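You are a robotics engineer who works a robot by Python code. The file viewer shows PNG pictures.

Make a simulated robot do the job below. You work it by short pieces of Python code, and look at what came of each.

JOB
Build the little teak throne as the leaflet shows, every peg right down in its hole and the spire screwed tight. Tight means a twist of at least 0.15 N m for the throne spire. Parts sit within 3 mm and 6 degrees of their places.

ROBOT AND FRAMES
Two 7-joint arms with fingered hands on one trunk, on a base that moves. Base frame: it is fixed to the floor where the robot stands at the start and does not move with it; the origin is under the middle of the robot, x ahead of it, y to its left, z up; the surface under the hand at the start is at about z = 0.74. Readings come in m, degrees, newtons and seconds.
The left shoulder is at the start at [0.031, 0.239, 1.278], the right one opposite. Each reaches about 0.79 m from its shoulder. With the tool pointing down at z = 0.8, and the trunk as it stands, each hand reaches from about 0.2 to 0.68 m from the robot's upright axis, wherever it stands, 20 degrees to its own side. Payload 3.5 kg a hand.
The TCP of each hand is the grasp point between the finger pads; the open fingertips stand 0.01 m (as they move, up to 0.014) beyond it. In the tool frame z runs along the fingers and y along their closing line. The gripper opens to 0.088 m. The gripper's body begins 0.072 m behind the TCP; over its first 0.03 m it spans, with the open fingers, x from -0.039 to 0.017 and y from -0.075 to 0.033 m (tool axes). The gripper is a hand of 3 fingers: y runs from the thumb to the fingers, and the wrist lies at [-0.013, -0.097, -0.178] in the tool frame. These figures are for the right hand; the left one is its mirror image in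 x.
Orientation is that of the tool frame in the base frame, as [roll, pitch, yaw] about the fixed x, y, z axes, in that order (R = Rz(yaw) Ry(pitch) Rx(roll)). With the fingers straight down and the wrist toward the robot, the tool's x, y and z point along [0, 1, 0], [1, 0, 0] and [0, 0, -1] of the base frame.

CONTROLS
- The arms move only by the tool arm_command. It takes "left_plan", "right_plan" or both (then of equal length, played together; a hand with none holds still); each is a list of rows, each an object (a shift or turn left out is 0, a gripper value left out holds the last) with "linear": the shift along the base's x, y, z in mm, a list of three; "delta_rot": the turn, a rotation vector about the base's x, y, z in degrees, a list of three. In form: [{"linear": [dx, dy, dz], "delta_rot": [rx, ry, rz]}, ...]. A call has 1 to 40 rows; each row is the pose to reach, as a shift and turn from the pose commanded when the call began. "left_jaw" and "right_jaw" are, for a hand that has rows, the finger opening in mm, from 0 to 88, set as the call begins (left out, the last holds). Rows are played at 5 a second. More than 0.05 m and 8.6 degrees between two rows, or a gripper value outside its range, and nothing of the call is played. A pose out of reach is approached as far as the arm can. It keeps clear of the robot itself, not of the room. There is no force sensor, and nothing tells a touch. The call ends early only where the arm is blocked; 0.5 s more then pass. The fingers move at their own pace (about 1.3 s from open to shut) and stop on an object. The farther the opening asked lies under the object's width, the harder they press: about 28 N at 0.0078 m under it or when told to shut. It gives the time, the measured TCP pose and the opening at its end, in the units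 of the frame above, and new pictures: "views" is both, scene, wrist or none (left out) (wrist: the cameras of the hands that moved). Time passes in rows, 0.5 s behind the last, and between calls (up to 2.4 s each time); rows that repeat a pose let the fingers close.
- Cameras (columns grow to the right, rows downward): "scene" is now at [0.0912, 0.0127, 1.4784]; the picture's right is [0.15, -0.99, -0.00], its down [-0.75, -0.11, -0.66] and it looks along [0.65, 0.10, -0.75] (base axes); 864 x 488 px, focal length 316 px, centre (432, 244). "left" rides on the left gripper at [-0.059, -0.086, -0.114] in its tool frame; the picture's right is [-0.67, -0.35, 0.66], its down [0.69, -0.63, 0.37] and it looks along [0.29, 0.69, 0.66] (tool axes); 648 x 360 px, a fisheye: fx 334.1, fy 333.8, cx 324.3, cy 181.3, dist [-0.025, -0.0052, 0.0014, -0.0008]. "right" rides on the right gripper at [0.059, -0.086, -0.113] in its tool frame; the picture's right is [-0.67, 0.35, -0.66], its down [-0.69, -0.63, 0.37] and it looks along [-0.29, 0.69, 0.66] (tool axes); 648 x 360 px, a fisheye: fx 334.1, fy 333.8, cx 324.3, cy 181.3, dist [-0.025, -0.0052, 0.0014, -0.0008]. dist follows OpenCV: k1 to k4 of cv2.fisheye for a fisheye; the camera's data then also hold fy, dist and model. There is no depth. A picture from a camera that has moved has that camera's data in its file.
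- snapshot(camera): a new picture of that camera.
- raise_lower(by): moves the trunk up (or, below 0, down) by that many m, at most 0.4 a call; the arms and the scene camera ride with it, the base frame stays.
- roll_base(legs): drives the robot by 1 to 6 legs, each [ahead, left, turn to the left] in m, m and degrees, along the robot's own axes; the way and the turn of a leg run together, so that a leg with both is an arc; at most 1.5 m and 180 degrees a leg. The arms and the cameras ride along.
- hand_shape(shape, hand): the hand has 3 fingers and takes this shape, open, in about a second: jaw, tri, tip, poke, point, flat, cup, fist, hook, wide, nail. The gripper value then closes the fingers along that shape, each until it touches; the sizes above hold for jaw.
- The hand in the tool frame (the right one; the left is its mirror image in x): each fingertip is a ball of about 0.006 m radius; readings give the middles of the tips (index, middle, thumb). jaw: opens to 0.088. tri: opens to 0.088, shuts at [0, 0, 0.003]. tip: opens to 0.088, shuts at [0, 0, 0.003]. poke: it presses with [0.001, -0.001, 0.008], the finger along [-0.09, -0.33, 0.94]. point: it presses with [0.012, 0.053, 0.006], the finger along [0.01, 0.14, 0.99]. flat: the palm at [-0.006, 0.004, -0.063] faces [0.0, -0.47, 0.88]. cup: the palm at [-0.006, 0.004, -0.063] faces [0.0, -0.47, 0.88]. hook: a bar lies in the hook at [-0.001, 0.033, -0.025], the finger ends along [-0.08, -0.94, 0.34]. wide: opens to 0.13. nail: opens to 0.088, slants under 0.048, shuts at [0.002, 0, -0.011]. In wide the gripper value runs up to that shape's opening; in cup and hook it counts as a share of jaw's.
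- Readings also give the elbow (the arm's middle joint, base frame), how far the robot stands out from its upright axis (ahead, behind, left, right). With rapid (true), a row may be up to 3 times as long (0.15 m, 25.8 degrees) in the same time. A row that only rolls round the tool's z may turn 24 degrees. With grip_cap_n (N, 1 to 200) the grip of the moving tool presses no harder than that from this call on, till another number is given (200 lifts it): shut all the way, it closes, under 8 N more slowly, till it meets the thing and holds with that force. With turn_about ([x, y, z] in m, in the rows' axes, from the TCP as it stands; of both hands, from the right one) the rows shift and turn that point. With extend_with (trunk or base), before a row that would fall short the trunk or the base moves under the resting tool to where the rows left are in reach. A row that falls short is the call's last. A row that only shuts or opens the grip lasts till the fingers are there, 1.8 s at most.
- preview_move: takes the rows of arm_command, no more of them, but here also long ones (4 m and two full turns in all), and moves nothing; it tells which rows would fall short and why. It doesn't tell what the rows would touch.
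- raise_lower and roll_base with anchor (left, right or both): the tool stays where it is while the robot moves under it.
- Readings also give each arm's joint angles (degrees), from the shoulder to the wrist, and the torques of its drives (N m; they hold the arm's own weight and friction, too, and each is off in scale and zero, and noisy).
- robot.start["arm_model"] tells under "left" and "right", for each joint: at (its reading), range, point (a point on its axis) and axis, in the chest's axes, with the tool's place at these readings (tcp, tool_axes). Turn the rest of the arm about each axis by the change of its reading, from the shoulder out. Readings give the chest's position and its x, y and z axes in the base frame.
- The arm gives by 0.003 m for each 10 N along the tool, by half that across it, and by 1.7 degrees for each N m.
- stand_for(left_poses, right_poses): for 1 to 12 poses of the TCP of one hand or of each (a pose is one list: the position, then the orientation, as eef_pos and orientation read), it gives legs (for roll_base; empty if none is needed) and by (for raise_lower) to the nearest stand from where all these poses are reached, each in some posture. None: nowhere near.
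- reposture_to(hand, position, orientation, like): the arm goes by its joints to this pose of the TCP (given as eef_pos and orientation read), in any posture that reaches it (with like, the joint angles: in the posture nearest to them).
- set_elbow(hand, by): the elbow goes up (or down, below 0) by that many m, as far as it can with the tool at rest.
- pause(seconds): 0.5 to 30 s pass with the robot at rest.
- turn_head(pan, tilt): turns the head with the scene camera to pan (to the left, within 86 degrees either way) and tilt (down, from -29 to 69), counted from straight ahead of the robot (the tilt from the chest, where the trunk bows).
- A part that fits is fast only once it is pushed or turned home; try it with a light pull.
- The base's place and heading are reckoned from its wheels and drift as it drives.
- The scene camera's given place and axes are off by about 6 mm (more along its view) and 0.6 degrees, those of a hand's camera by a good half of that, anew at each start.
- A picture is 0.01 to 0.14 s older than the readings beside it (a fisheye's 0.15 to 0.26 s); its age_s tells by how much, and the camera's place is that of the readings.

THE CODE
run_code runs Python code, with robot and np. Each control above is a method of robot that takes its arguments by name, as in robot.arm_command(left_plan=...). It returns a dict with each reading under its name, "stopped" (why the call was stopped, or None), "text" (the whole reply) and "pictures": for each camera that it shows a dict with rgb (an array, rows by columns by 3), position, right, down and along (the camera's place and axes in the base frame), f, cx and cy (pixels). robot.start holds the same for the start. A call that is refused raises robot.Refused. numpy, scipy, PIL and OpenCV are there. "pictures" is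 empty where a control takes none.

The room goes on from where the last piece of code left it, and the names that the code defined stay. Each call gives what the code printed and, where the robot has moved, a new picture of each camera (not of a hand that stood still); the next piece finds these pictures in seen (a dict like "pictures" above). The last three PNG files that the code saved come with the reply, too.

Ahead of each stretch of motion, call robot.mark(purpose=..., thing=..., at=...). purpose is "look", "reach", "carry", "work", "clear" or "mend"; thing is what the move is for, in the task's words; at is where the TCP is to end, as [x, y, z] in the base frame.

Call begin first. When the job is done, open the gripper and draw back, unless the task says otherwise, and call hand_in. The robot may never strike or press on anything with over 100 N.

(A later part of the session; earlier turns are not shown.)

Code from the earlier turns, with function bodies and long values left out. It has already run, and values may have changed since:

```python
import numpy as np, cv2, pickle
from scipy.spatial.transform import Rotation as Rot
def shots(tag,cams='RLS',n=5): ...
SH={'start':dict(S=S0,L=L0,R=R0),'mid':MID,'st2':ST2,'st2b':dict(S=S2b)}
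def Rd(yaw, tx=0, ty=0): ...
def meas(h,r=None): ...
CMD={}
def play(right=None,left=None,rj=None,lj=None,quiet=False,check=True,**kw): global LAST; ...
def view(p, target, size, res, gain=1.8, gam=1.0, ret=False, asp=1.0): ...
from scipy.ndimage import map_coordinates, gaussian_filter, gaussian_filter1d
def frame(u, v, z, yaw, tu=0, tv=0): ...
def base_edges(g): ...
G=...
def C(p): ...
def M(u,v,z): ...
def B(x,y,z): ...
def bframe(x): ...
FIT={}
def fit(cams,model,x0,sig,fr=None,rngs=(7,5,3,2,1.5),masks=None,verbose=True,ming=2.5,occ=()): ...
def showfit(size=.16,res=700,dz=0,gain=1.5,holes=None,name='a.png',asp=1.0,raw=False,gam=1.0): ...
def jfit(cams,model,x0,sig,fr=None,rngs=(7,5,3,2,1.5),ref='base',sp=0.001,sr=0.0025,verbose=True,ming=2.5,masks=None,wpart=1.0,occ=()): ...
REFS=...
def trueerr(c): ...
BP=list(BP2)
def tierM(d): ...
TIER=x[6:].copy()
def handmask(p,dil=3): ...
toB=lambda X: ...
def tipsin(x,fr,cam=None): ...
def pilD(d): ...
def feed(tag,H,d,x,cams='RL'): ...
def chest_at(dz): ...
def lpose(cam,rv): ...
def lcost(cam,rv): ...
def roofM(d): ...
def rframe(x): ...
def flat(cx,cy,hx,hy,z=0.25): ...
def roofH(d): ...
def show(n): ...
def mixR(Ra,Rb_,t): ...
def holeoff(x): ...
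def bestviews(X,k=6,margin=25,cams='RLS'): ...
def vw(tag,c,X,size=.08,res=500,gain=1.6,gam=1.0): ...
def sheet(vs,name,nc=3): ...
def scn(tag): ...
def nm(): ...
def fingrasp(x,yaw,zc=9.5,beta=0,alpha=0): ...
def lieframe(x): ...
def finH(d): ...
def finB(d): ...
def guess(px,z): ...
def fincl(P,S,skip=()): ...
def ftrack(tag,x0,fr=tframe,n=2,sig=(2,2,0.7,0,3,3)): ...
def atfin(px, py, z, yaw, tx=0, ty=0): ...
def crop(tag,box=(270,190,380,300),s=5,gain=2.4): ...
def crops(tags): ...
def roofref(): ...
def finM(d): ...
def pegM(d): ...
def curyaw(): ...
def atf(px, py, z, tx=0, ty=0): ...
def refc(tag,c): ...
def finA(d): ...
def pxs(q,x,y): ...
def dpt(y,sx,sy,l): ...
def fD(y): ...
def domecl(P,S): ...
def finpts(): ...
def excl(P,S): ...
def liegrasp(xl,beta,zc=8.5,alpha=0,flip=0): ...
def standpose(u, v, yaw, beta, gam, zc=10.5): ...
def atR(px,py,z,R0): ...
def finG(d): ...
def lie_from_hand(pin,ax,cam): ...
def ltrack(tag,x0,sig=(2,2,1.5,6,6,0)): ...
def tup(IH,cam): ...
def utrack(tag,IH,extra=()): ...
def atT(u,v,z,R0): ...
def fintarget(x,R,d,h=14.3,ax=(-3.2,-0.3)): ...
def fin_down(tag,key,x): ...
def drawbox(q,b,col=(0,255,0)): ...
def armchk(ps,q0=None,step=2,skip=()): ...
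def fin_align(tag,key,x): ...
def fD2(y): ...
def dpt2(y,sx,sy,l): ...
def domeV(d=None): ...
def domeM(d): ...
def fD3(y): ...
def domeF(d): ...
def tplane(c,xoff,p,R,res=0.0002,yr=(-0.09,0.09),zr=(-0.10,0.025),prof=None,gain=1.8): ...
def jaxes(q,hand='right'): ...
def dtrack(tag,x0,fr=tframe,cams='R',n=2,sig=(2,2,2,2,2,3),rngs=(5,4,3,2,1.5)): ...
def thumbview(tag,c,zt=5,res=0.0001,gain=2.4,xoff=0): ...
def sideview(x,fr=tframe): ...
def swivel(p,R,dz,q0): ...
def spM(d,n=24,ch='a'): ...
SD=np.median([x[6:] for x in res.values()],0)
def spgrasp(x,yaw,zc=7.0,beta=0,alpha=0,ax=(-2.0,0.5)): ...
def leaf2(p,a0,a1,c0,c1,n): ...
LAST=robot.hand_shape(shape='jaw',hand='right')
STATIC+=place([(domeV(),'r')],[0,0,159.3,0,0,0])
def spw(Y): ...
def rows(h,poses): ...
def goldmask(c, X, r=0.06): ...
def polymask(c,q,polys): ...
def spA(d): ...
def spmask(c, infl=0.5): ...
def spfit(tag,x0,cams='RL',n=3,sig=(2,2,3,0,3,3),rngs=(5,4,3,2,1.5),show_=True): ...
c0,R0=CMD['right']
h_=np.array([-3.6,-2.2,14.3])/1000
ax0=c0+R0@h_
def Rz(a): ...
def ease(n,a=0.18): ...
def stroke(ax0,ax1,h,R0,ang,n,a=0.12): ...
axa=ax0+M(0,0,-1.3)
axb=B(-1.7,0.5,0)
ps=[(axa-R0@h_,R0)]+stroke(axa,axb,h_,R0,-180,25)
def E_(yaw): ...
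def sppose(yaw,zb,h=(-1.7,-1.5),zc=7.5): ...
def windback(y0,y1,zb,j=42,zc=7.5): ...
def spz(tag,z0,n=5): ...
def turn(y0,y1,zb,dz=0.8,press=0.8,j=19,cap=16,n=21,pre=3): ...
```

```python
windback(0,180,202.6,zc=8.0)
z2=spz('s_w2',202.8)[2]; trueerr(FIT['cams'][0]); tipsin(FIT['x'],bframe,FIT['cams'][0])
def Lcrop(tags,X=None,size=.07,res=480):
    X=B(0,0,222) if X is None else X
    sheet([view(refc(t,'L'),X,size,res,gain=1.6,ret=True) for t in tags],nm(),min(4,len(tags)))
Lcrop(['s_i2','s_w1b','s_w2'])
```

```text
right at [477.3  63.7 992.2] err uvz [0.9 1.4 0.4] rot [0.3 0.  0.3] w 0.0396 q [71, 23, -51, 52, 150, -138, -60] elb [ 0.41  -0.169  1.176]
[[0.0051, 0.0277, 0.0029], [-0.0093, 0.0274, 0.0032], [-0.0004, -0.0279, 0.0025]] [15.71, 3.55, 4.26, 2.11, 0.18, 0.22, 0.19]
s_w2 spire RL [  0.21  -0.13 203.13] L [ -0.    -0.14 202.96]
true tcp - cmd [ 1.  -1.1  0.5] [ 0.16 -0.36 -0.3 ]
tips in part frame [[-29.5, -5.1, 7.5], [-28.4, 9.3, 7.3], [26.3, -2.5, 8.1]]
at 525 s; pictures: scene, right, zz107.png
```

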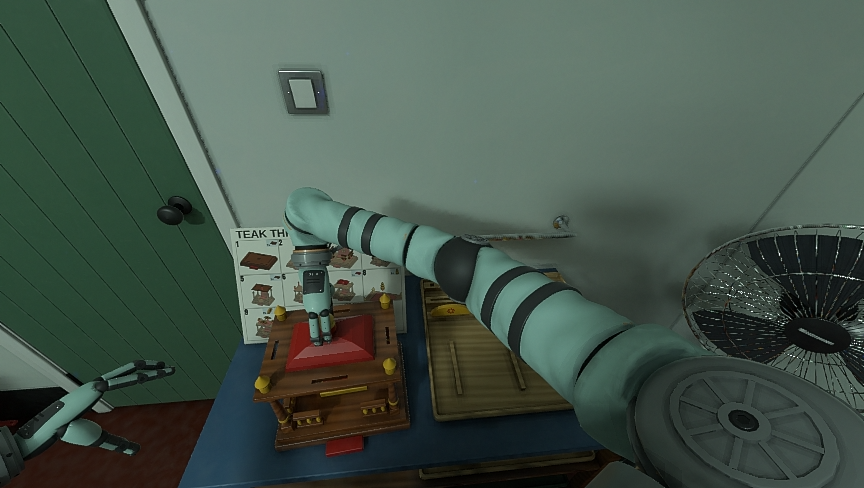

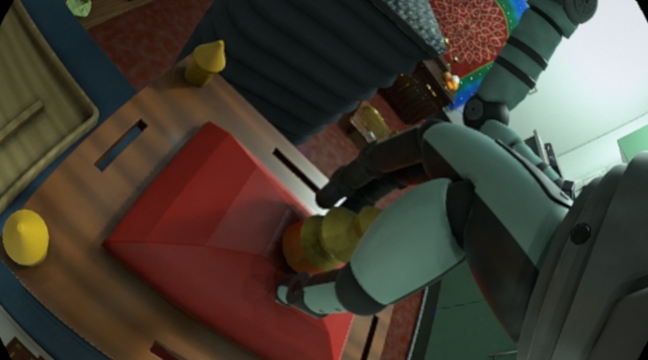

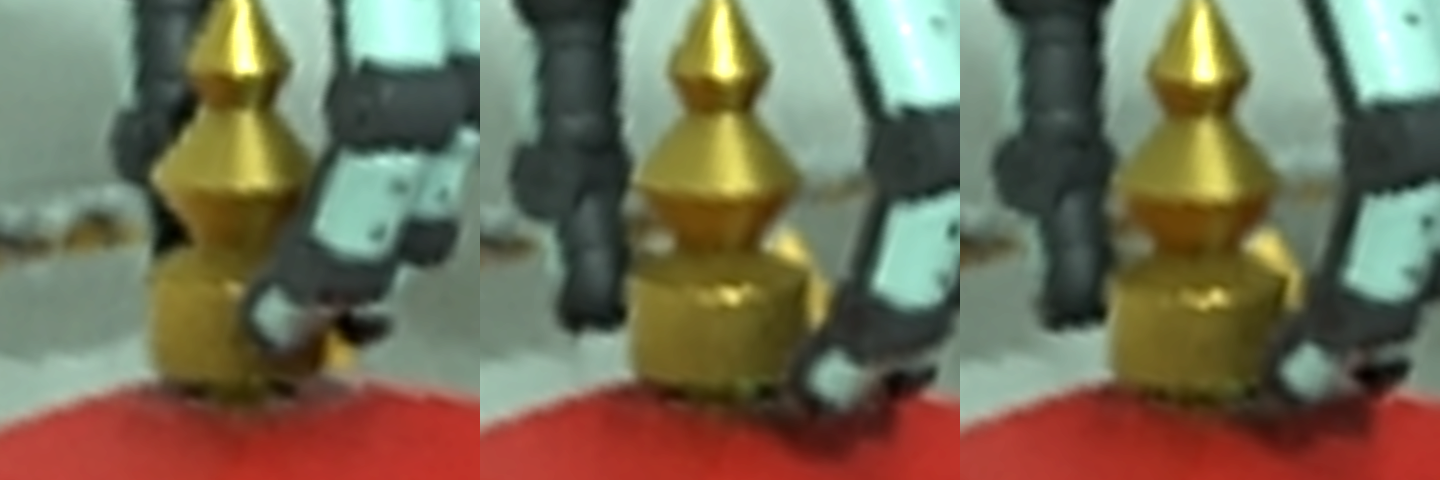

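```python
RC={}
def rcL(t):
    if t not in RC: RC[t]=refc(t,'L')
    return RC[t]
def zshift(t0,t1):
    out=[]
    for X,size,asp in ((B(0,0,243),.036,1.0),(B(-75,104.9,180),.045,1.0)):
        a,b=[view(rcL(t),X,size,240,gain=1.0,ret=True)['rgb'].astype(np.float32) for t in(t0,t1)]
        f=lambda im:cv2.GaussianBlur(np.ascontiguousarray(im[...,0]*.6+im[...,1]*.4-im[...,2]),(0,0),3)
        Wm=np.eye(2,3,dtype=np.float32); m=np.zeros((240,240),np.uint8); m[10:230,45:195]=1
        cc,Wm=cv2.findTransformECC(f(a),f(b),Wm,cv2.MOTION_TRANSLATION,(3,100,1e-6),m,1); out.append(Wm[:,2]*size*1000/240)
    print(t0,'->',t1,'spire right/down',out[0].round(2),'finial',out[1].round(2)); return out[0][1]
zshift('s_i2','s_w1b'); zshift('s_w1b','s_w2')
zc_=203.0; last='s_w2'
for k in (3,4):
    turn(180,0,zc_,n=18,dz=0.6,press=0.6)
    windback(0,180,zc_-0.55,zc=8.0)
    t='s_w%d'%k; spz(t,zc_-0.5); d=zshift(last,t); last=t; zc_-=0.55
    if d<0.2: break
Lcrop(['s_w1b','s_w2','s_w3',last])
```

```text
s_i2 -> s_w1b spire right/down [0.27 1.  ] finial [-0.03 -0.01]
s_w1b -> s_w2 spire right/down [0.01 0.65] finial [-0.06  0.02]
right at [479.8  65.  991.5] err uvz [1.4 0.2 0.6] rot [-0.2  0.1 -0.1] w 0.0202 q [49, 23, -45, 104, 69, -142, 134] elb [ 0.372 -0.217  1.08 ]
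[[0.0045, 0.0143, 0.003], [-0.0087, 0.0139, 0.003], [0.0002, -0.0189, 0.002]] [11.15, 1.28, 3.77, 3.47, -0.05, -0.03, 0.13]
right at [477.4  63.4 992.6] err uvz [1.  1.1 1. ] rot [ 0.4 -0.3 -0.2] w 0.0405 q [71, 23, -52, 53, 150, -137, -61] elb [ 0.41  -0.167  1.178]
[[0.0053, 0.0276, 0.004], [-0.0104, 0.027, 0.0039], [-0.0001, -0.0283, 0.0026]] [15.86, 3.33, 4.28, 1.78, 0.24, 0.21, 0.09]
s_w3 spire RL [ -0.15   0.52 202.9 ] L [ -0.02  -0.16 202.43]
s_w2 -> s_w3 spire right/down [0.06 0.66] finial [ 0.02 -0.  ]
right at [477.5  64.3 991.6] err uvz [-0.9 -0.5  1.3] rot [0.  0.2 0.1] w 0.0204 q [51, 25, -48, 104, 71, -139, 135] elb [ 0.383 -0.223  1.087]
[[0.0053, 0.0153, 0.0031], [-0.0091, 0.0146, 0.0037], [0.0005, -0.018, 0.0021]] [12.74, 1.58, 4.54, 2.61, -0.35, 0.03, 0.13]
right at [477.   61.8 991.5] err uvz [ 0.6 -0.5  0.4] rot [ 0.1 -0.1 -0.1] w 0.0402 q [72, 24, -54, 52, 151, -136, -62] elb [ 0.413 -0.165  1.18 ]
[[0.0051, 0.027, 0.0025], [-0.0089, 0.0269, 0.0029], [0.0002, -0.0278, 0.0031]] [16.13, 4.38, 4.44, 1.99, 0.23, 0.23, 0.11]
s_w4 spire RL [ -0.6   -0.5  202.58] L [ -0.    -0.16 201.97]
s_w3 -> s_w4 spire right/down [-0.06  0.71] finial [-0.07  0.08]
at 546 s; pictures: scene, zz108.png
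```

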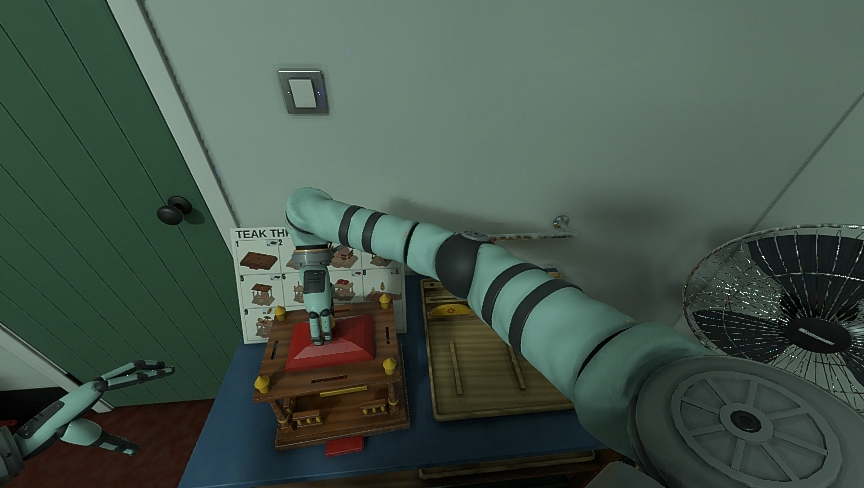

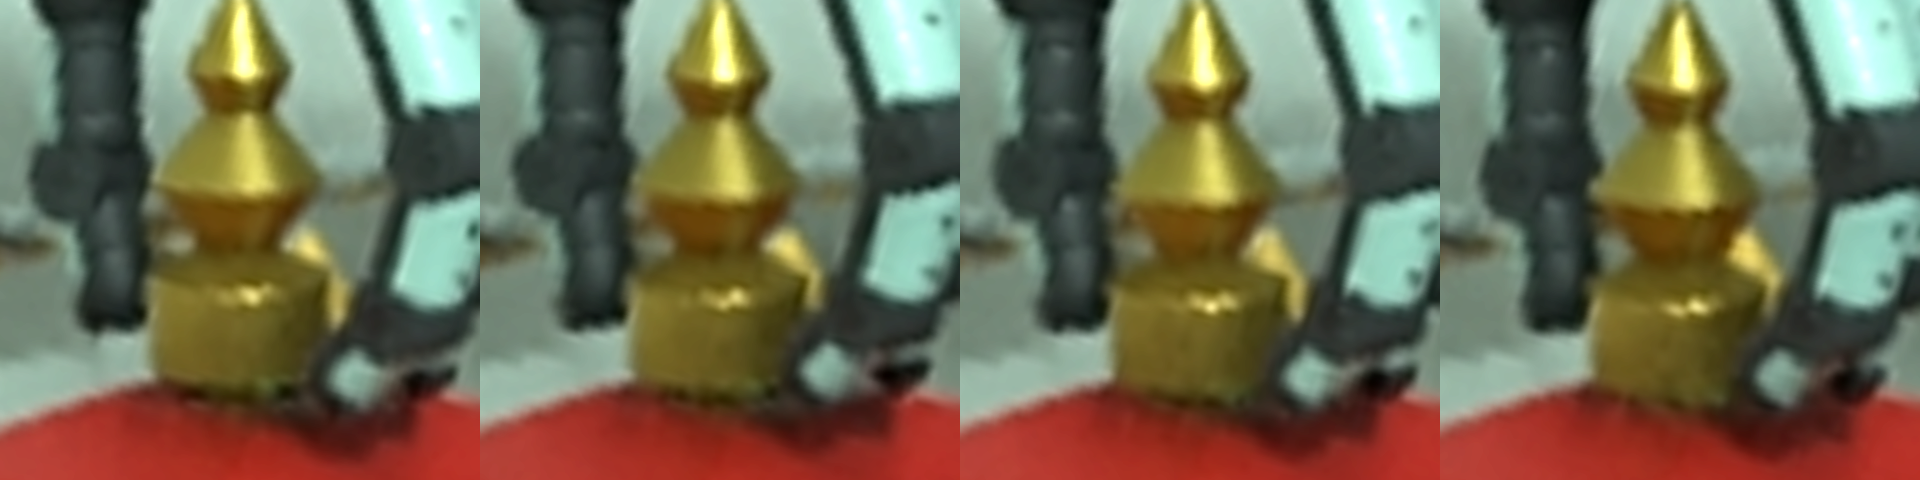

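```python
P_,A_=jaxes(np.array(LAST['right_joint angles'])); pt=meas('right')[0]
print('axis z comps',A_[:,2].round(2),'lever of j7',np.linalg.norm(np.cross(A_[6],pt-P_[6])).round(3))
zc_=201.7
for k in (5,6):
    turn(180,0,zc_,n=18,dz=0.65,press=0.6); t7=LAST['right_joint torques'][6]
    shots('s_t%d'%k,'RL',3)
    if abs(t7-0.14)>0.12: print('torque changed'); break
    windback(0,180,zc_-0.65,zc=8.0)
    t='s_w%d'%k; spz(t,zc_-0.5); d=zshift(last,t); last=t; zc_-=0.65
    if d<0.45: break
Lcrop(['s_w3','s_w4',last])
```

```text
axis z comps [ 0.3  -0.89 -0.31  0.92  0.01 -0.86 -0.8 ] lever of j7 0.035
right at [479.6  67.1 991.3] err uvz [1.2 2.4 1.8] rot [-0.1  0.2  0. ] w 0.0168 q [53, 27, -50, 104, 72, -138, 137] elb [ 0.385 -0.227  1.1  ]
[[0.0048, 0.0132, 0.0041], [-0.0092, 0.0159, 0.0039], [0.0001, -0.0186, 0.0027]] [11.39, 2.1, 4.33, 2.33, -0.15, -0.06, 0.04]
right at [476.8  63.  991.2] err uvz [0.4 0.7 1. ] rot [ 0.5  0.1 -0.2] w 0.0423 q [72, 24, -55, 52, 151, -135, -63] elb [ 0.415 -0.171  1.182]
[[0.0049, 0.0272, 0.0034], [-0.0092, 0.0268, 0.0036], [-0.0005, -0.0284, 0.0027]] [15.29, 3.58, 4.19, 2.17, 0.24, 0.25, 0.15]
s_w5 spire RL [ -0.25  -0.17 201.7 ] L [  0.03  -0.13 201.32]
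s_w4 -> s_w5 spire right/down [-0.03  0.33] finial [-0.08 -0.1 ]
at 556 s; pictures: scene, zz109.png
```

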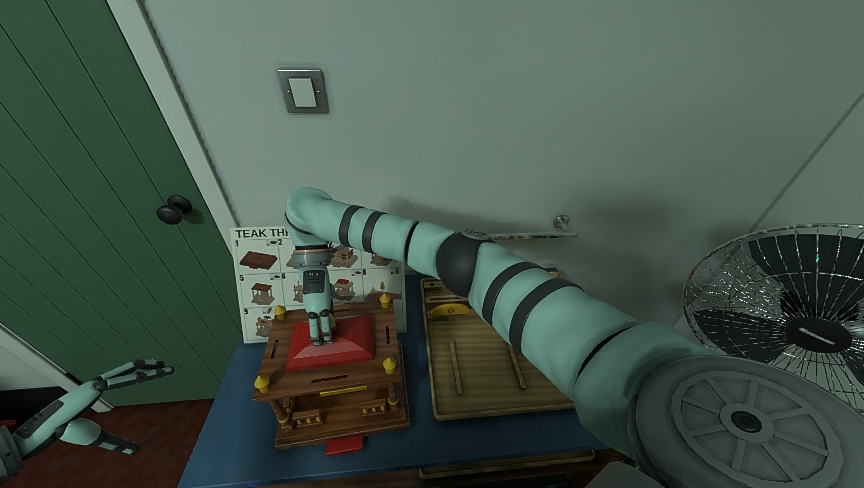

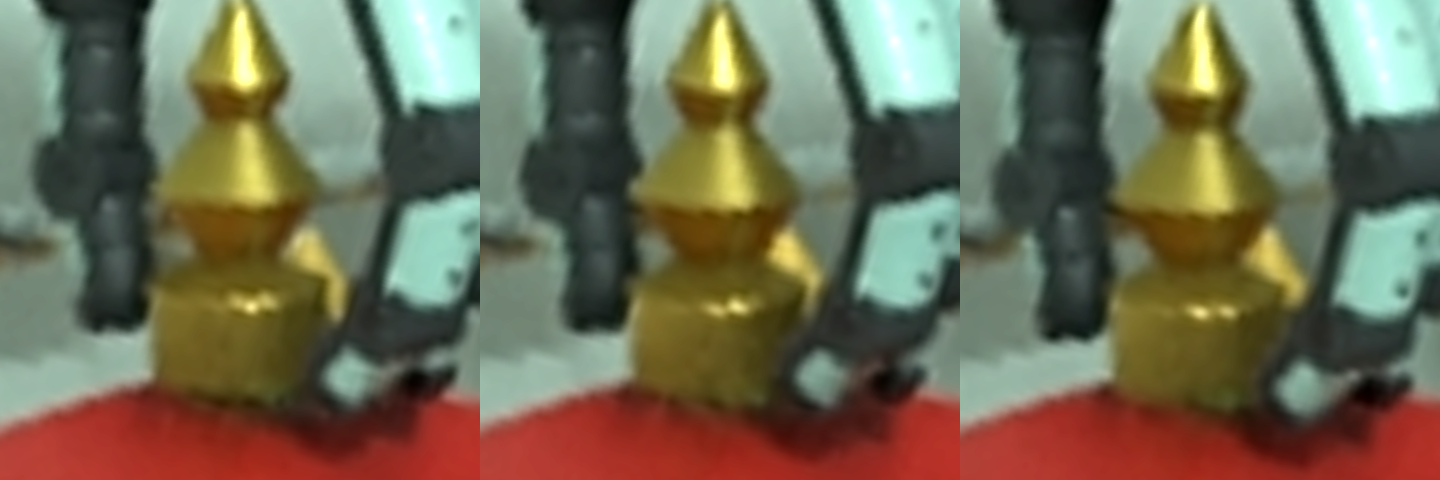

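```python
def gloss(t):
    # height of the sharp rim of the wide cone and of the collar's glint, in the side camera
    q=view(rcL(t),B(0,0,222),.07,700,gain=1.0,ret=True); im=q['rgb'].astype(float); g=im[...,:2].mean(2)
    pr=gaussian_filter1d(g[:,310:390].mean(1),3); d=np.gradient(pr); i=260+np.argmin(d[260:340]); w=np.clip(-d[i-15:i+16]+0.4*d[i],0,None); e1=(w*np.arange(i-15,i+16)).sum()/w.sum()
    i=90+np.argmin(d[90:170]); w=np.clip(-d[i-15:i+16]+0.4*d[i],0,None); e2=(w*np.arange(i-15,i+16)).sum()/w.sum()
    return round(e1*0.1,2),round(e2*0.1,2)
print([(t,gloss(t)) for t in('s_i2','s_w1b','s_w2','s_w3','s_w4','s_w5')])
zc_=201.0
turn(180,0,zc_,n=18,dz=0.65,press=0.6)
o=shots('s_t6','RL',3)
def patch(t,X,size,cam='L'): return view(C(SH[t][cam]),X,size,300,gain=1.6,ret=True)
def twist(t0,t1):
    out={}
    for nme,X,size in (('FL',B(-75,104.9,178),.05),('BL',B(75,104.9,178),.05),('FR',B(-75,-104.9,178),.05),('base',B(-70,40,15),.08)):
        a,b=[cv2.GaussianBlur(patch(t,X,size)['rgb'].astype(np.float32)@np.array([.5,.6,-.8],np.float32),(0,0),3) for t in(t0,t1)]
        Wm=np.eye(2,3,dtype=np.float32); m=np.zeros((300,300),np.uint8); m[40:260,70:230]=1
        try: cc,Wm=cv2.findTransformECC(a,b,Wm,cv2.MOTION_TRANSLATION,(3,100,1e-6),m,1); out[nme]=(Wm[:,2]*size*1000/300).round(2).tolist()
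        except Exception as e: out[nme]=None
    print(t0,t1,out)
twist('s_w5','s_t6'); twist('s_w4','s_t5'); twist('s_w4','s_w5')
```

```text
[('s_i2', (np.float64(27.73), np.float64(10.69))), ('s_w1b', (np.float64(28.44), np.float64(11.26))), ('s_w2', (np.float64(29.1), np.float64(11.9))), ('s_w3', (np.float64(29.71), np.float64(12.61))), ('s_w4', (np.float64(30.41), np.float64(13.16))), ('s_w5', (np.float64(30.96), np.float64(13.65)))]
right at [479.3  63.7 989.8] err uvz [ 0.9 -1.   1. ] rot [-0.2  0.1 -0.1] w 0.02 q [55, 29, -53, 104, 74, -136, 138] elb [ 0.398 -0.23   1.113]
[[0.005, 0.0152, 0.0032], [-0.0094, 0.0168, 0.0034], [0.0009, -0.0156, 0.003]] [12.59, 2.58, 5.46, 2.36, -0.43, -0.28, 0.1]
s_w5 s_t6 {'FL': [-0.38999998569488525, -0.3499999940395355], 'BL': [0.05000000074505806, -0.33000001311302185], 'FR': [-0.3700000047683716, -0.009999999776482582], 'base': [0.11999999731779099, -0.15000000596046448]}
s_w4 s_t5 {'FL': [2.299999952316284, -1.409999966621399], 'BL': [3.2899999618530273, -0.949999988079071], 'FR': [1.6100000143051147, -0.9800000190734863], 'base': [0.4099999964237213, -0.33000001311302185]}
s_w4 s_w5 {'FL': [0.3400000035762787, -0.30000001192092896], 'BL': [0.44999998807907104, -0.23000000417232513], 'FR': [0.36000001430511475, -0.23999999463558197], 'base': [0.15000000596046448, -0.07000000029802322]}
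at 562 s; pictures: scene, right
```

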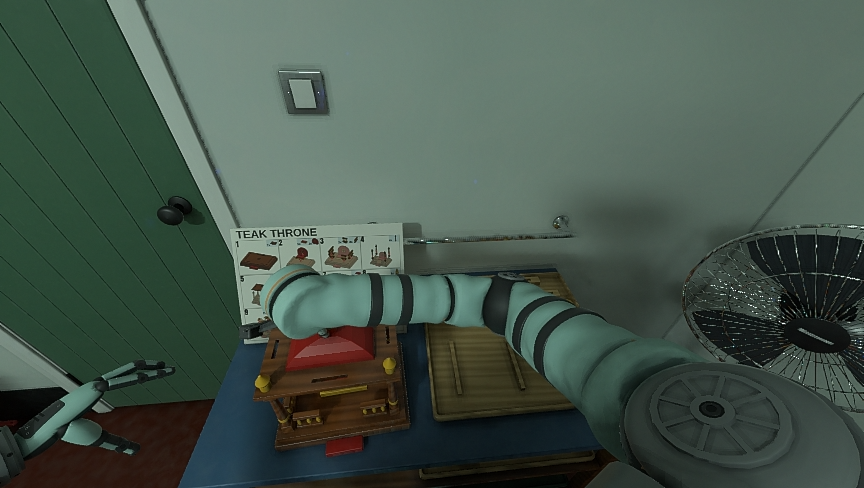

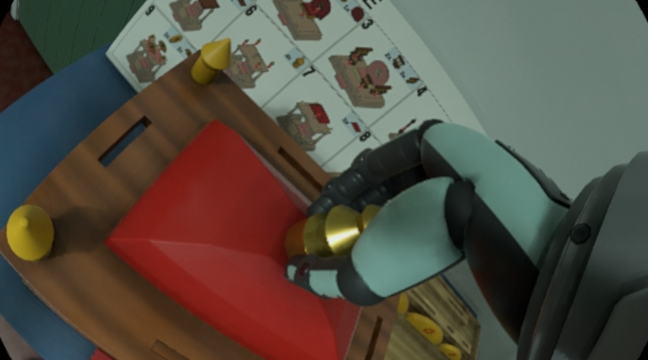

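```python
windback(0,180,zc_-0.65,zc=8.0); spz('s_w6',200.6); g5,g6=gloss('s_w5'),gloss('s_w6'); print(g5,g6)
Lcrop(['s_w4','s_w5','s_w6'],B(0,0,205),.05,560)
adv=np.mean(np.array(g6)-g5); print('advance',adv)
if adv>0.45:
    zc_=200.4
    turn(180,0,zc_,n=18,dz=0.6,press=0.6); o=shots('s_t7','RL',3); twist('s_w6','s_t7')
```

```text
right at [475.8  62.7 990.4] err uvz [-0.6  0.4  0.9] rot [0.2 0.1 0.1] w 0.0414 q [72, 24, -56, 52, 151, -134, -64] elb [ 0.412 -0.171  1.186]
[[0.0054, 0.0261, 0.0043], [-0.0096, 0.0258, 0.0032], [0.0007, -0.0279, 0.0034]] [15.4, 4.04, 4.64, 1.96, 0.23, 0.25, 0.15]
s_w6 spire RL [ -0.33  -0.08 201.11] L [  0.08  -0.02 200.29]
(np.float64(30.96), np.float64(13.65)) (np.float64(31.42), np.float64(14.55))
advance 0.6800000000000006
right at [478.2  65.9 988.8] err uvz [-0.2  1.2  0.5] rot [-0.2  0.1 -0.3] w 0.0188 q [57, 30, -56, 104, 75, -134, 140] elb [ 0.401 -0.231  1.121]
[[0.0052, 0.0162, 0.0029], [-0.0103, 0.0169, 0.003], [0.0003, -0.0166, 0.0031]] [12.39, 3.52, 5.36, 2.4, -0.37, -0.29, 0.16]
s_w6 s_t7 {'FL': [0.8399999737739563, -0.8600000143051147], 'BL': [1.440000057220459, -0.47999998927116394], 'FR': [0.3100000023841858, -0.23000000417232513], 'base': [0.36000001430511475, -0.25999999046325684]}
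at 572 s; pictures: scene, zz110.png
```

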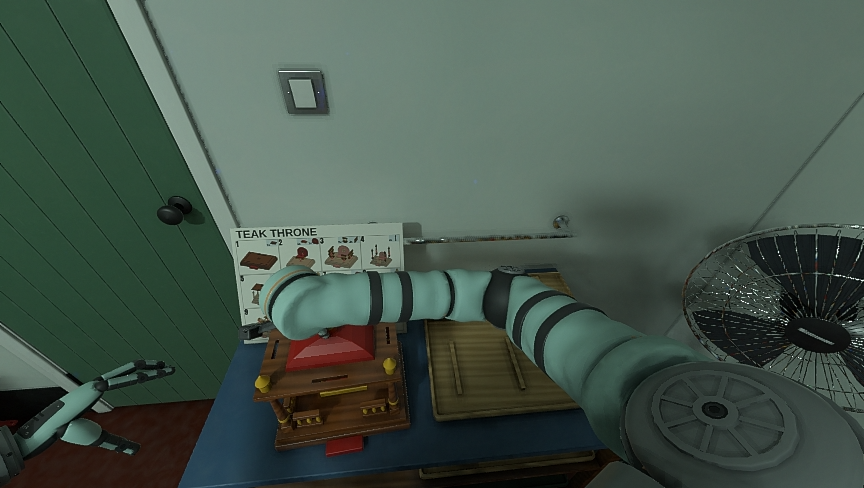

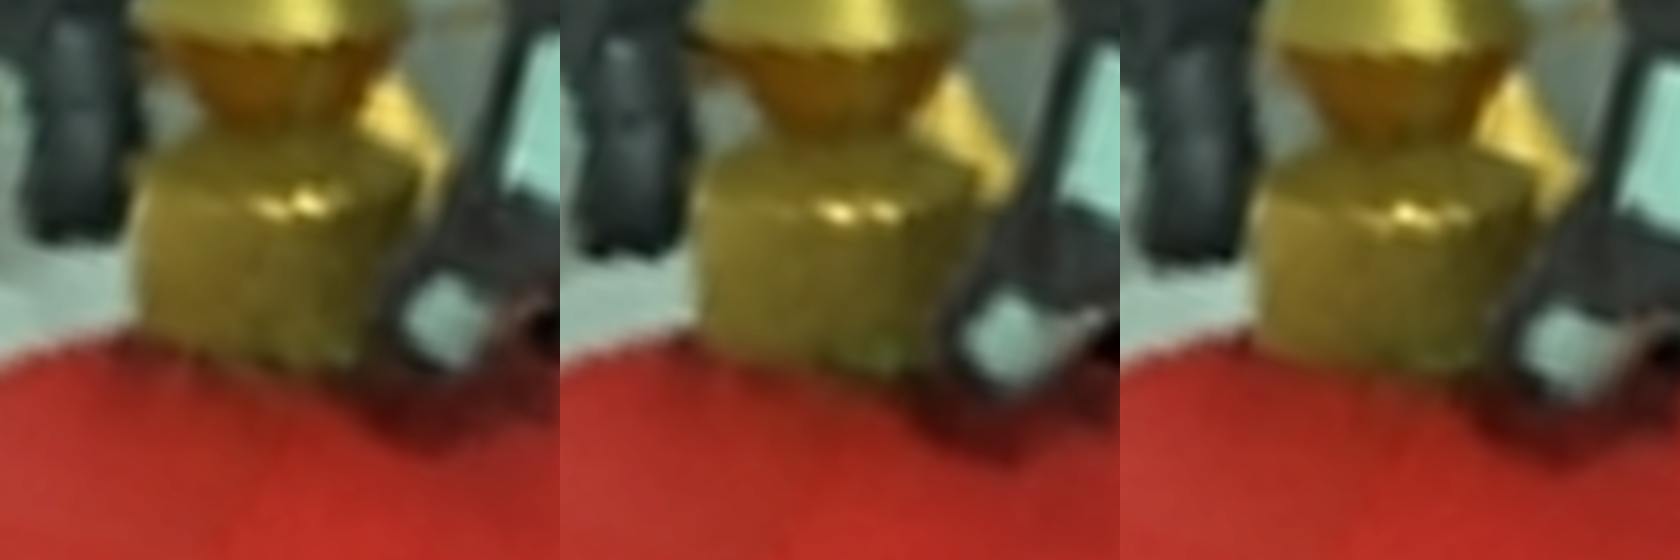

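```python
windback(0,180,zc_-0.6,zc=8.2); spz('s_w7',200.0); g6,g7=gloss('s_w6'),gloss('s_w7'); print(g6,g7)
Lcrop(['s_w5','s_w6','s_w7'],B(0,0,205),.05,560)
adv=np.mean(np.array(g7)-g6); print('advance',adv); twist('s_w6','s_w7')
```

```text
right at [477.   63.6 990.2] err uvz [0.7 1.3 1. ] rot [ 0.3 -0.3 -0.2] w 0.04 q [73, 24, -58, 52, 152, -132, -65] elb [ 0.415 -0.169  1.187]
[[0.0053, 0.0268, 0.0032], [-0.0094, 0.0272, 0.0034], [0.0002, -0.0269, 0.0027]] [15.11, 4.34, 4.45, 1.49, 0.28, 0.26, 0.21]
s_w7 spire RL [ -0.31   0.2  200.54] L [  0.13   0.02 199.71]
(np.float64(31.42), np.float64(14.55)) (np.float64(32.07), np.float64(14.99))
advance 0.544999999999999
s_w6 s_w7 {'FL': [0.009999999776482582, -0.05999999865889549], 'BL': [0.009999999776482582, -0.10999999940395355], 'FR': [-0.029999999329447746, -0.019999999552965164], 'base': [0.03999999910593033, -0.07999999821186066]}
at 577 s; pictures: scene, right, zz111.png
```

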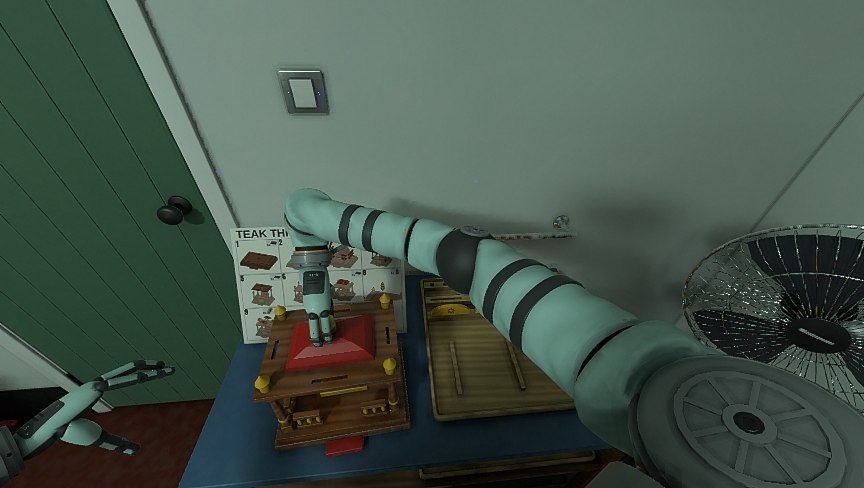

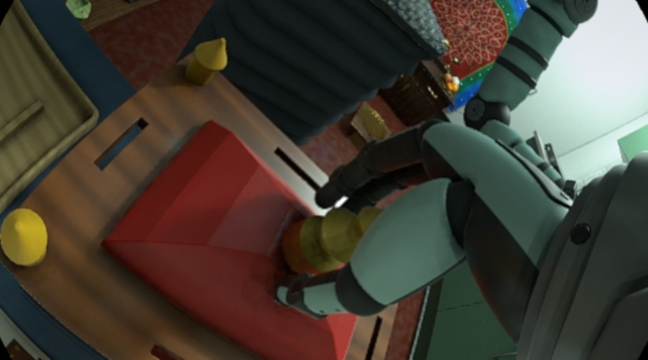

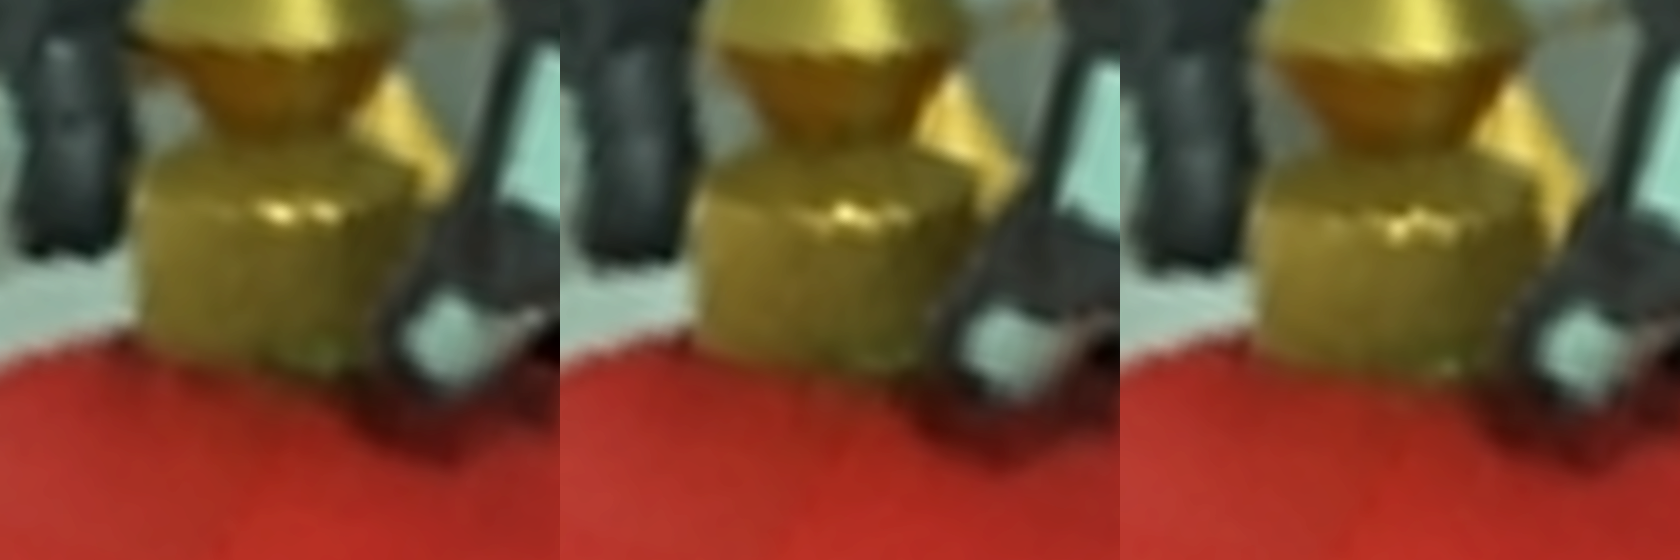

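```python
zc_=199.8
def tstep(y0,y1,zb,n,pre=0,j=None,cap=None,press=1.0,off=None):
    c0,R0=CMD['right']; ps=[(c0,R0)]*pre; off=c0-sppose(y0,zb-press)[0]
    tt=np.arange(1,n+1)/n; ss=np.where(tt<0.3,tt**2/0.6,tt-0.15)/0.85
    for s in ss:
        p_,R_=sppose(y0+(y1-y0)*s,zb-press); ps.append((p_+off*(1-s),R_))
    robot.mark(purpose="work",thing="spire",at=ps[-1][0].tolist())
    kw={} if cap is None else dict(grip_cap_n=cap)
    r=play(right=ps,rj=j,views='wrist',**kw); print(LAST['right_fingertips'],LAST['right_joint torques']); return r
r=tstep(180,120,zc_,8,pre=4,j=0,cap=200)
o=shots('s_t8','RL',2); twist('s_w7','s_t8')
```

```text
right at [475.9  63.  990.1] err uvz [ 0.6 -1.1  2.5] rot [ 0.2 -0.1 -0.4] w 0.0119 q [59, 41, -51, 84, 120, -84, -27] elb [ 0.416 -0.28   1.156]
[[0.0103, 0.0033, 0.0011], [-0.0061, 0.0178, 0.0039], [-0.0008, -0.0127, 0.0017]] [11.36, 4.24, 4.69, 1.72, 0.12, 0.14, 0.04]
s_w7 s_t8 {'FL': None, 'BL': [-5.829999923706055, -1.940000057220459], 'FR': [-3.180000066757202, 0.6600000262260437], 'base': [-0.27000001072883606, -0.41999998688697815]}
at 581 s; pictures: scene, right
```

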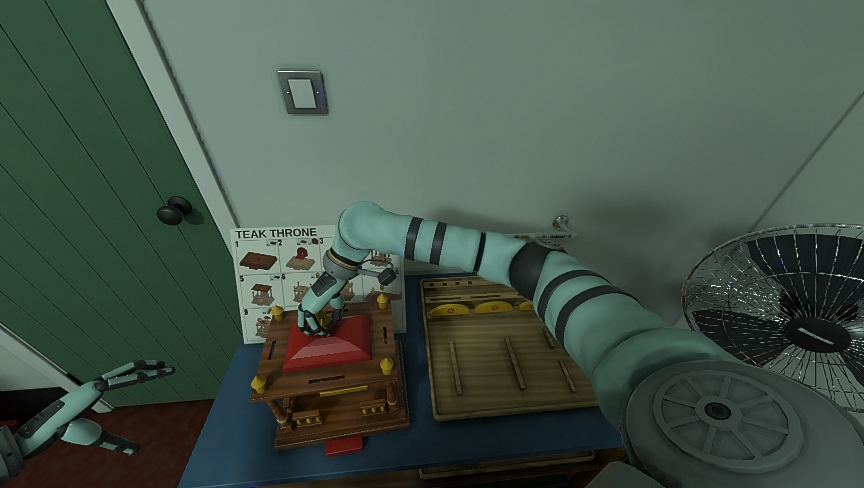

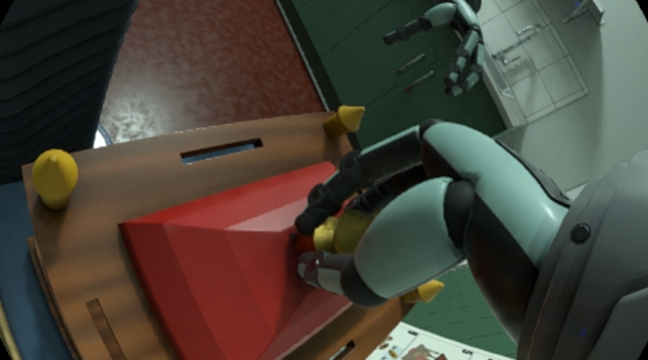

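```python
c0,R0=CMD['right']
robot.mark(purpose="mend",thing="spire",at=c0.tolist())
play(right=[(c0+[0,0,0.001],R0)]*3,rj=44,check=False); print(LAST['right_fingertips'],LAST['right_joint torques'])
o=shots('s_r8','RLS',4); twist('s_w7','s_r8')
X=B(0,0,110)
sheet([vw(t,'L',X,.36,640,gain=1.6) for t in('s_w7','s_t8','s_r8')],nm(),3)
print(gloss('s_w7'),gloss('s_r8'))
```

```text
right at [474.8  63.3 989.6] err uvz [-0.5 -0.8  1. ] rot [-0.2 -0.2 -0.2] w 0.0395 q [59, 41, -51, 84, 120, -84, -27] elb [ 0.418 -0.281  1.157]
[[0.0093, 0.0277, 0.0025], [-0.008, 0.0317, 0.0031], [0.0001, -0.0271, 0.0031]] [14.07, 4.33, 5.41, 1.9, 0.3, 0.24, 0.15]
s_w7 s_r8 {'FL': [-2.3499999046325684, 1.3300000429153442], 'BL': [-2.180000066757202, 0.3199999928474426], 'FR': [-0.36000001430511475, 1.2000000476837158], 'base': [0.6299999952316284, 0.1899999976158142]}
(np.float64(32.07), np.float64(14.99)) (np.float64(32.05), np.float64(14.84))
at 582 s; pictures: scene, right, zz112.png
```

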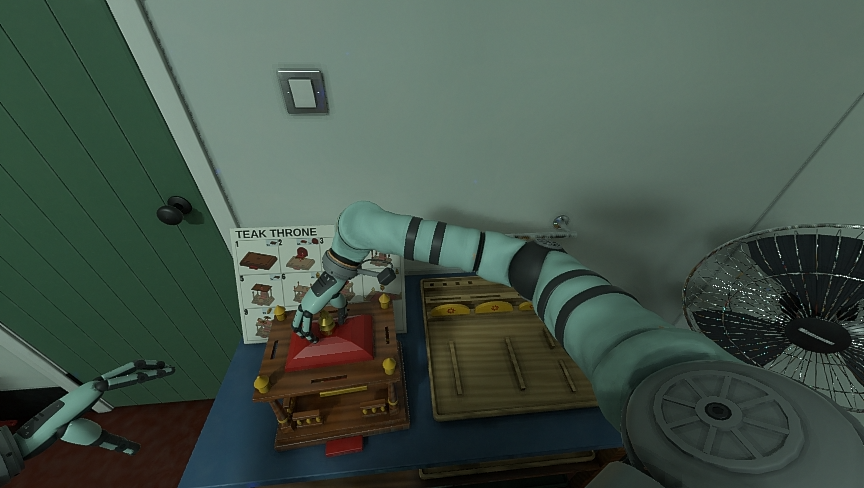

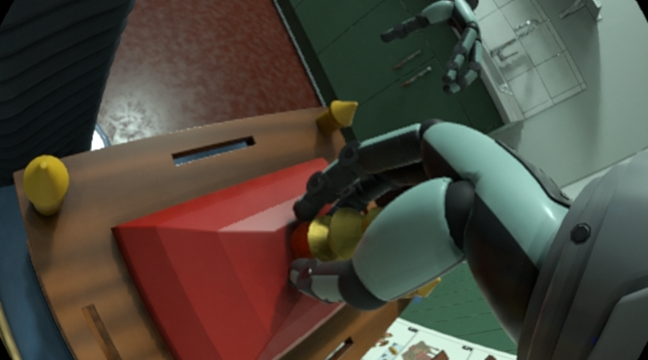

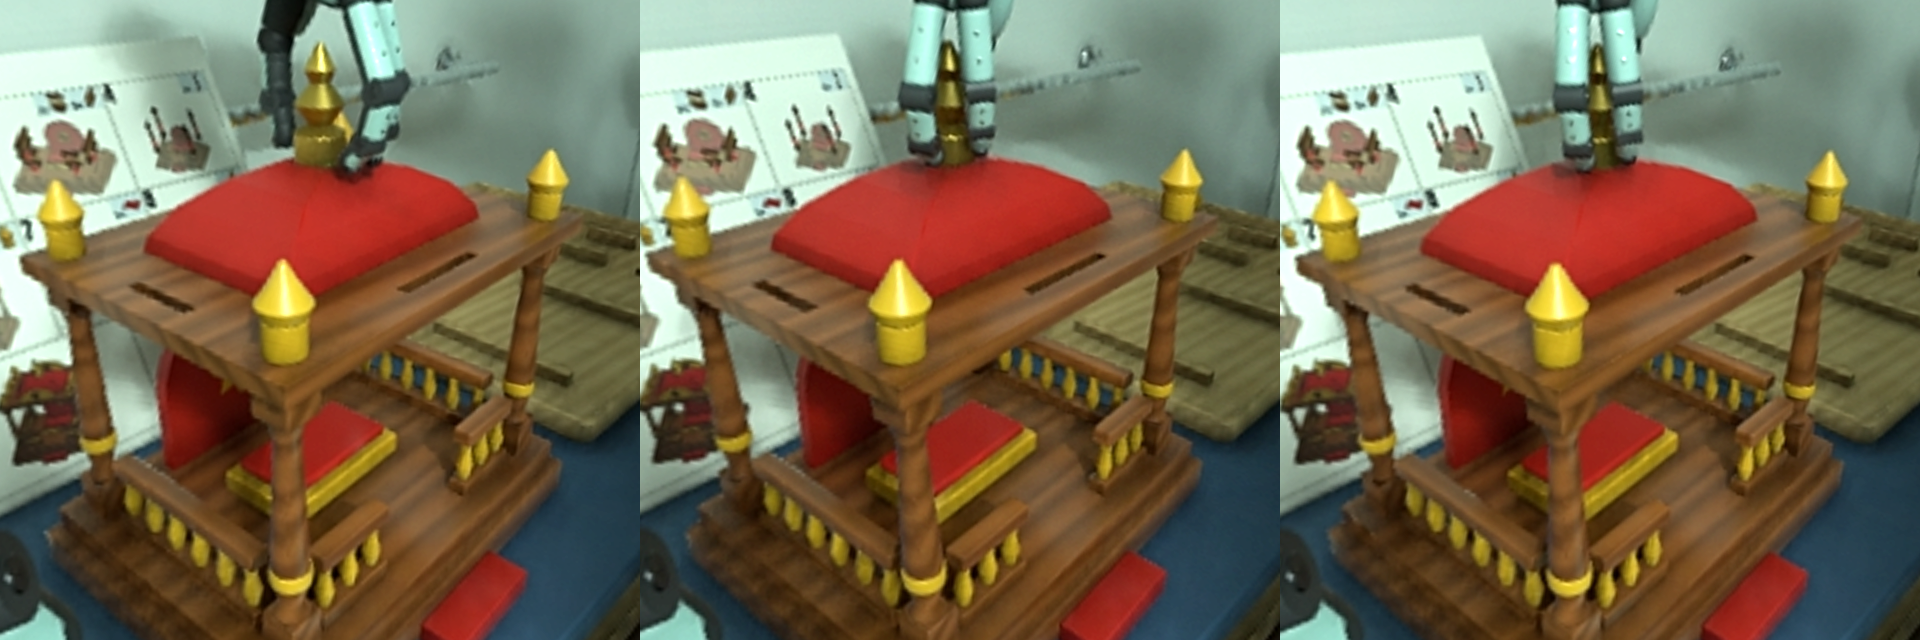

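```python
o=shots('s_r8b','RLS',4); twist('s_w7','s_r8b')
print(REFS.keys())
print([(i,(v[0].mean(0)*1000).round(0).tolist(),v[1]) for i,v in enumerate(STATIC)])
```

```text
s_w7 s_r8b {'FL': [-2.3499999046325684, 1.3300000429153442], 'BL': [-2.180000066757202, 0.3199999928474426], 'FR': [-0.36000001430511475, 1.2000000476837158], 'base': [0.6299999952316284, 0.1899999976158142]}
dict_keys(['base', 'roof', 'rack'])
[(0, [5.0, -0.0, 8.0], 'y'), (1, [5.0, -0.0, 18.0], 'r'), (2, [75.0, -0.0, 81.0], 'r'), (3, [70.0, 16.0, 55.0], 'y'), (4, [70.0, 11.0, 66.0], 'y'), (5, [70.0, -0.0, 70.0], 'y'), (6, [70.0, -11.0, 66.0], 'y'), (7, [70.0, -16.0, 55.0], 'y'), (8, [70.0, -11.0, 43.0], 'y'), (9, [70.0, -0.0, 39.0], 'y'), (10, [70.0, 11.0, 43.0], 'y'), (11, [-0.0, -105.0, 22.0], None), (12, [-75.0, -64.0, 22.0], None), (13, [-75.0, 64.0, 22.0], None), (14, [-0.0, 105.0, 22.0], None), (15, [75.0, -105.0, 13.0], 'a'), (16, [75.0, -105.0, 47.0], 'y'), (17, [75.0, -105.0, 85.0], 'a'), (18, [75.0, -105.0, 141.0], 'a'), (19, [75.0, -105.0, 165.0], 'a'), (20, [75.0, 105.0, 13.0], 'a'), (21, [75.0, 105.0, 47.0], 'y'), (22, [75.0, 105.0, 85.0], 'a'), (23, [75.0, 105.0, 141.0], 'a'), (24, [75.0, 105.0, 165.0], 'a'), (25, [-75.0, 105.0, 13.0], 'a'), (26, [-75.0, 105.0, 47.0], 'y'), (27, [-75.0, 105.0, 85.0], 'a'), (28, [-75.0, 105.0, 141.0], 'a'), (29, [-75.0, 105.0, 165.0], 'a'), (30, [-75.0, -105.0, 13.0], 'a'), (31, [-75.0, -105.0, 47.0], 'y'), (32, [-75.0, -105.0, 85.0], 'a'), (33, [-75.0, -105.0, 141.0], 'a'), (34, [-75.0, -105.0, 165.0], 'a'), (35, [-0.0, -0.0, 155.0], 'a'), (36, [-0.0, -0.0, 177.0], None), (37, [-0.0, -0.0, 205.0], 'a'), (38, [-75.0, 0.0, 160.0], 'k'), (39, [-0.0, -105.0, 160.0], 'k'), (40, [75.0, -0.0, 160.0], 'k'), (41, [0.0, 105.0, 159.0], 'k'), (42, [-75.0, 104.0,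 168.0], None), (43, [-75.0, 105.0, 185.0], None), (44, [-75.0, -105.0, 168.0], None), (45, [-75.0, -105.0, 184.0], None), (46, [75.0, 105.0, 168.0], None), (47, [75.0, 105.0, 184.0], None), (48, [75.0, -105.0, 168.0], None), (49, [75.0, -105.0, 184.0], None), (50, [0.0, 0.0, 180.0], 'r')]
at 582 s; pictures: none, as the robot has not moved
```

```python
LOWER=STATIC[:16]+[STATIC[20],STATIC[25],STATIC[30]]
REFS['low']=lambda:[('holes',base_edges(G),frame(*BP),''),('prims',tierM(TIER),frame(*BP),'blue'),('prims',LOWER,frame(*BP),'')]
z0=np.array([0,0,0.1593])
TOP=[(v[0]-z0,v[1]) for v in [STATIC[35]]+STATIC[38:42]]+[(v[0]-z0,'g') for v in STATIC[42:50]]+[(STATIC[50][0]-z0,'r')]
def topM(d): return TOP
def rooffit(tag,cams='RLS',x0=(0,0,159.3,0,0,0),rngs=(7,5,3,2,1.5),verbose=False):
    cs=[C(SH[tag][c]) for c in cams if c in SH[tag]]
    x=jfit(cs,topM,np.r_[x0,0],[3,3,1,2,.7,.7,0],ref='low',sp=0.0015,sr=0.003,rngs=rngs,verbose=verbose); print(tag,'roof',x[:6].round(2),'sd',FIT['sd'][:6].round(2)); return x
rooffit('s_w7'); rooffit('s_pre','LS'); xr=rooffit('s_r8b',verbose=True); showfit(.34,640,-40,name=nm(),gain=1.6)
rooffit('s_t8',x0=(3,5,159.5,-1.5,0,0),rngs=(9,7,5,3,2,1.5))
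```

```text
s_w7 roof [  0.4   -0.59 159.35  -0.21   0.17   0.16] sd [0.4  0.39 0.39 0.08 0.1  0.1 ]
s_pre roof [  0.48  -0.75 159.16  -0.07   0.03   0.04] sd [0.32 0.32 0.35 0.08 0.1  0.1 ]
fit [0.87, 2.22, 158.98, -0.19, 0.22, 0.07, 0.0] 
 sd [0.32, 0.34, 0.37, 0.08, 0.09, 0.09, 0.0]
   right [-1.1  0.2 -1.1 -6.1 -4.7 -0.9] (700, 0.31) []
   left [ 1.  -0.4  0.1 -4.8 -3.5  0.9] (550, 0.25) [(137, 0.12), (223, 0.21)]
   scene [-0.7 -0.9 -0.8 -1.2  0.3  1.8] (459, 0.22) [(63, 0.22), (59, 0.32)]
s_r8b roof [  0.87   2.22 158.98  -0.19   0.22   0.07] sd [0.32 0.34 0.37 0.08 0.09 0.09]
s_t8 roof [  2.05   5.34 160.47  -1.56   0.35   0.22] sd [0.38 0.33 0.37 0.09 0.1  0.1 ]
at 582 s; pictures: zz113.png
```

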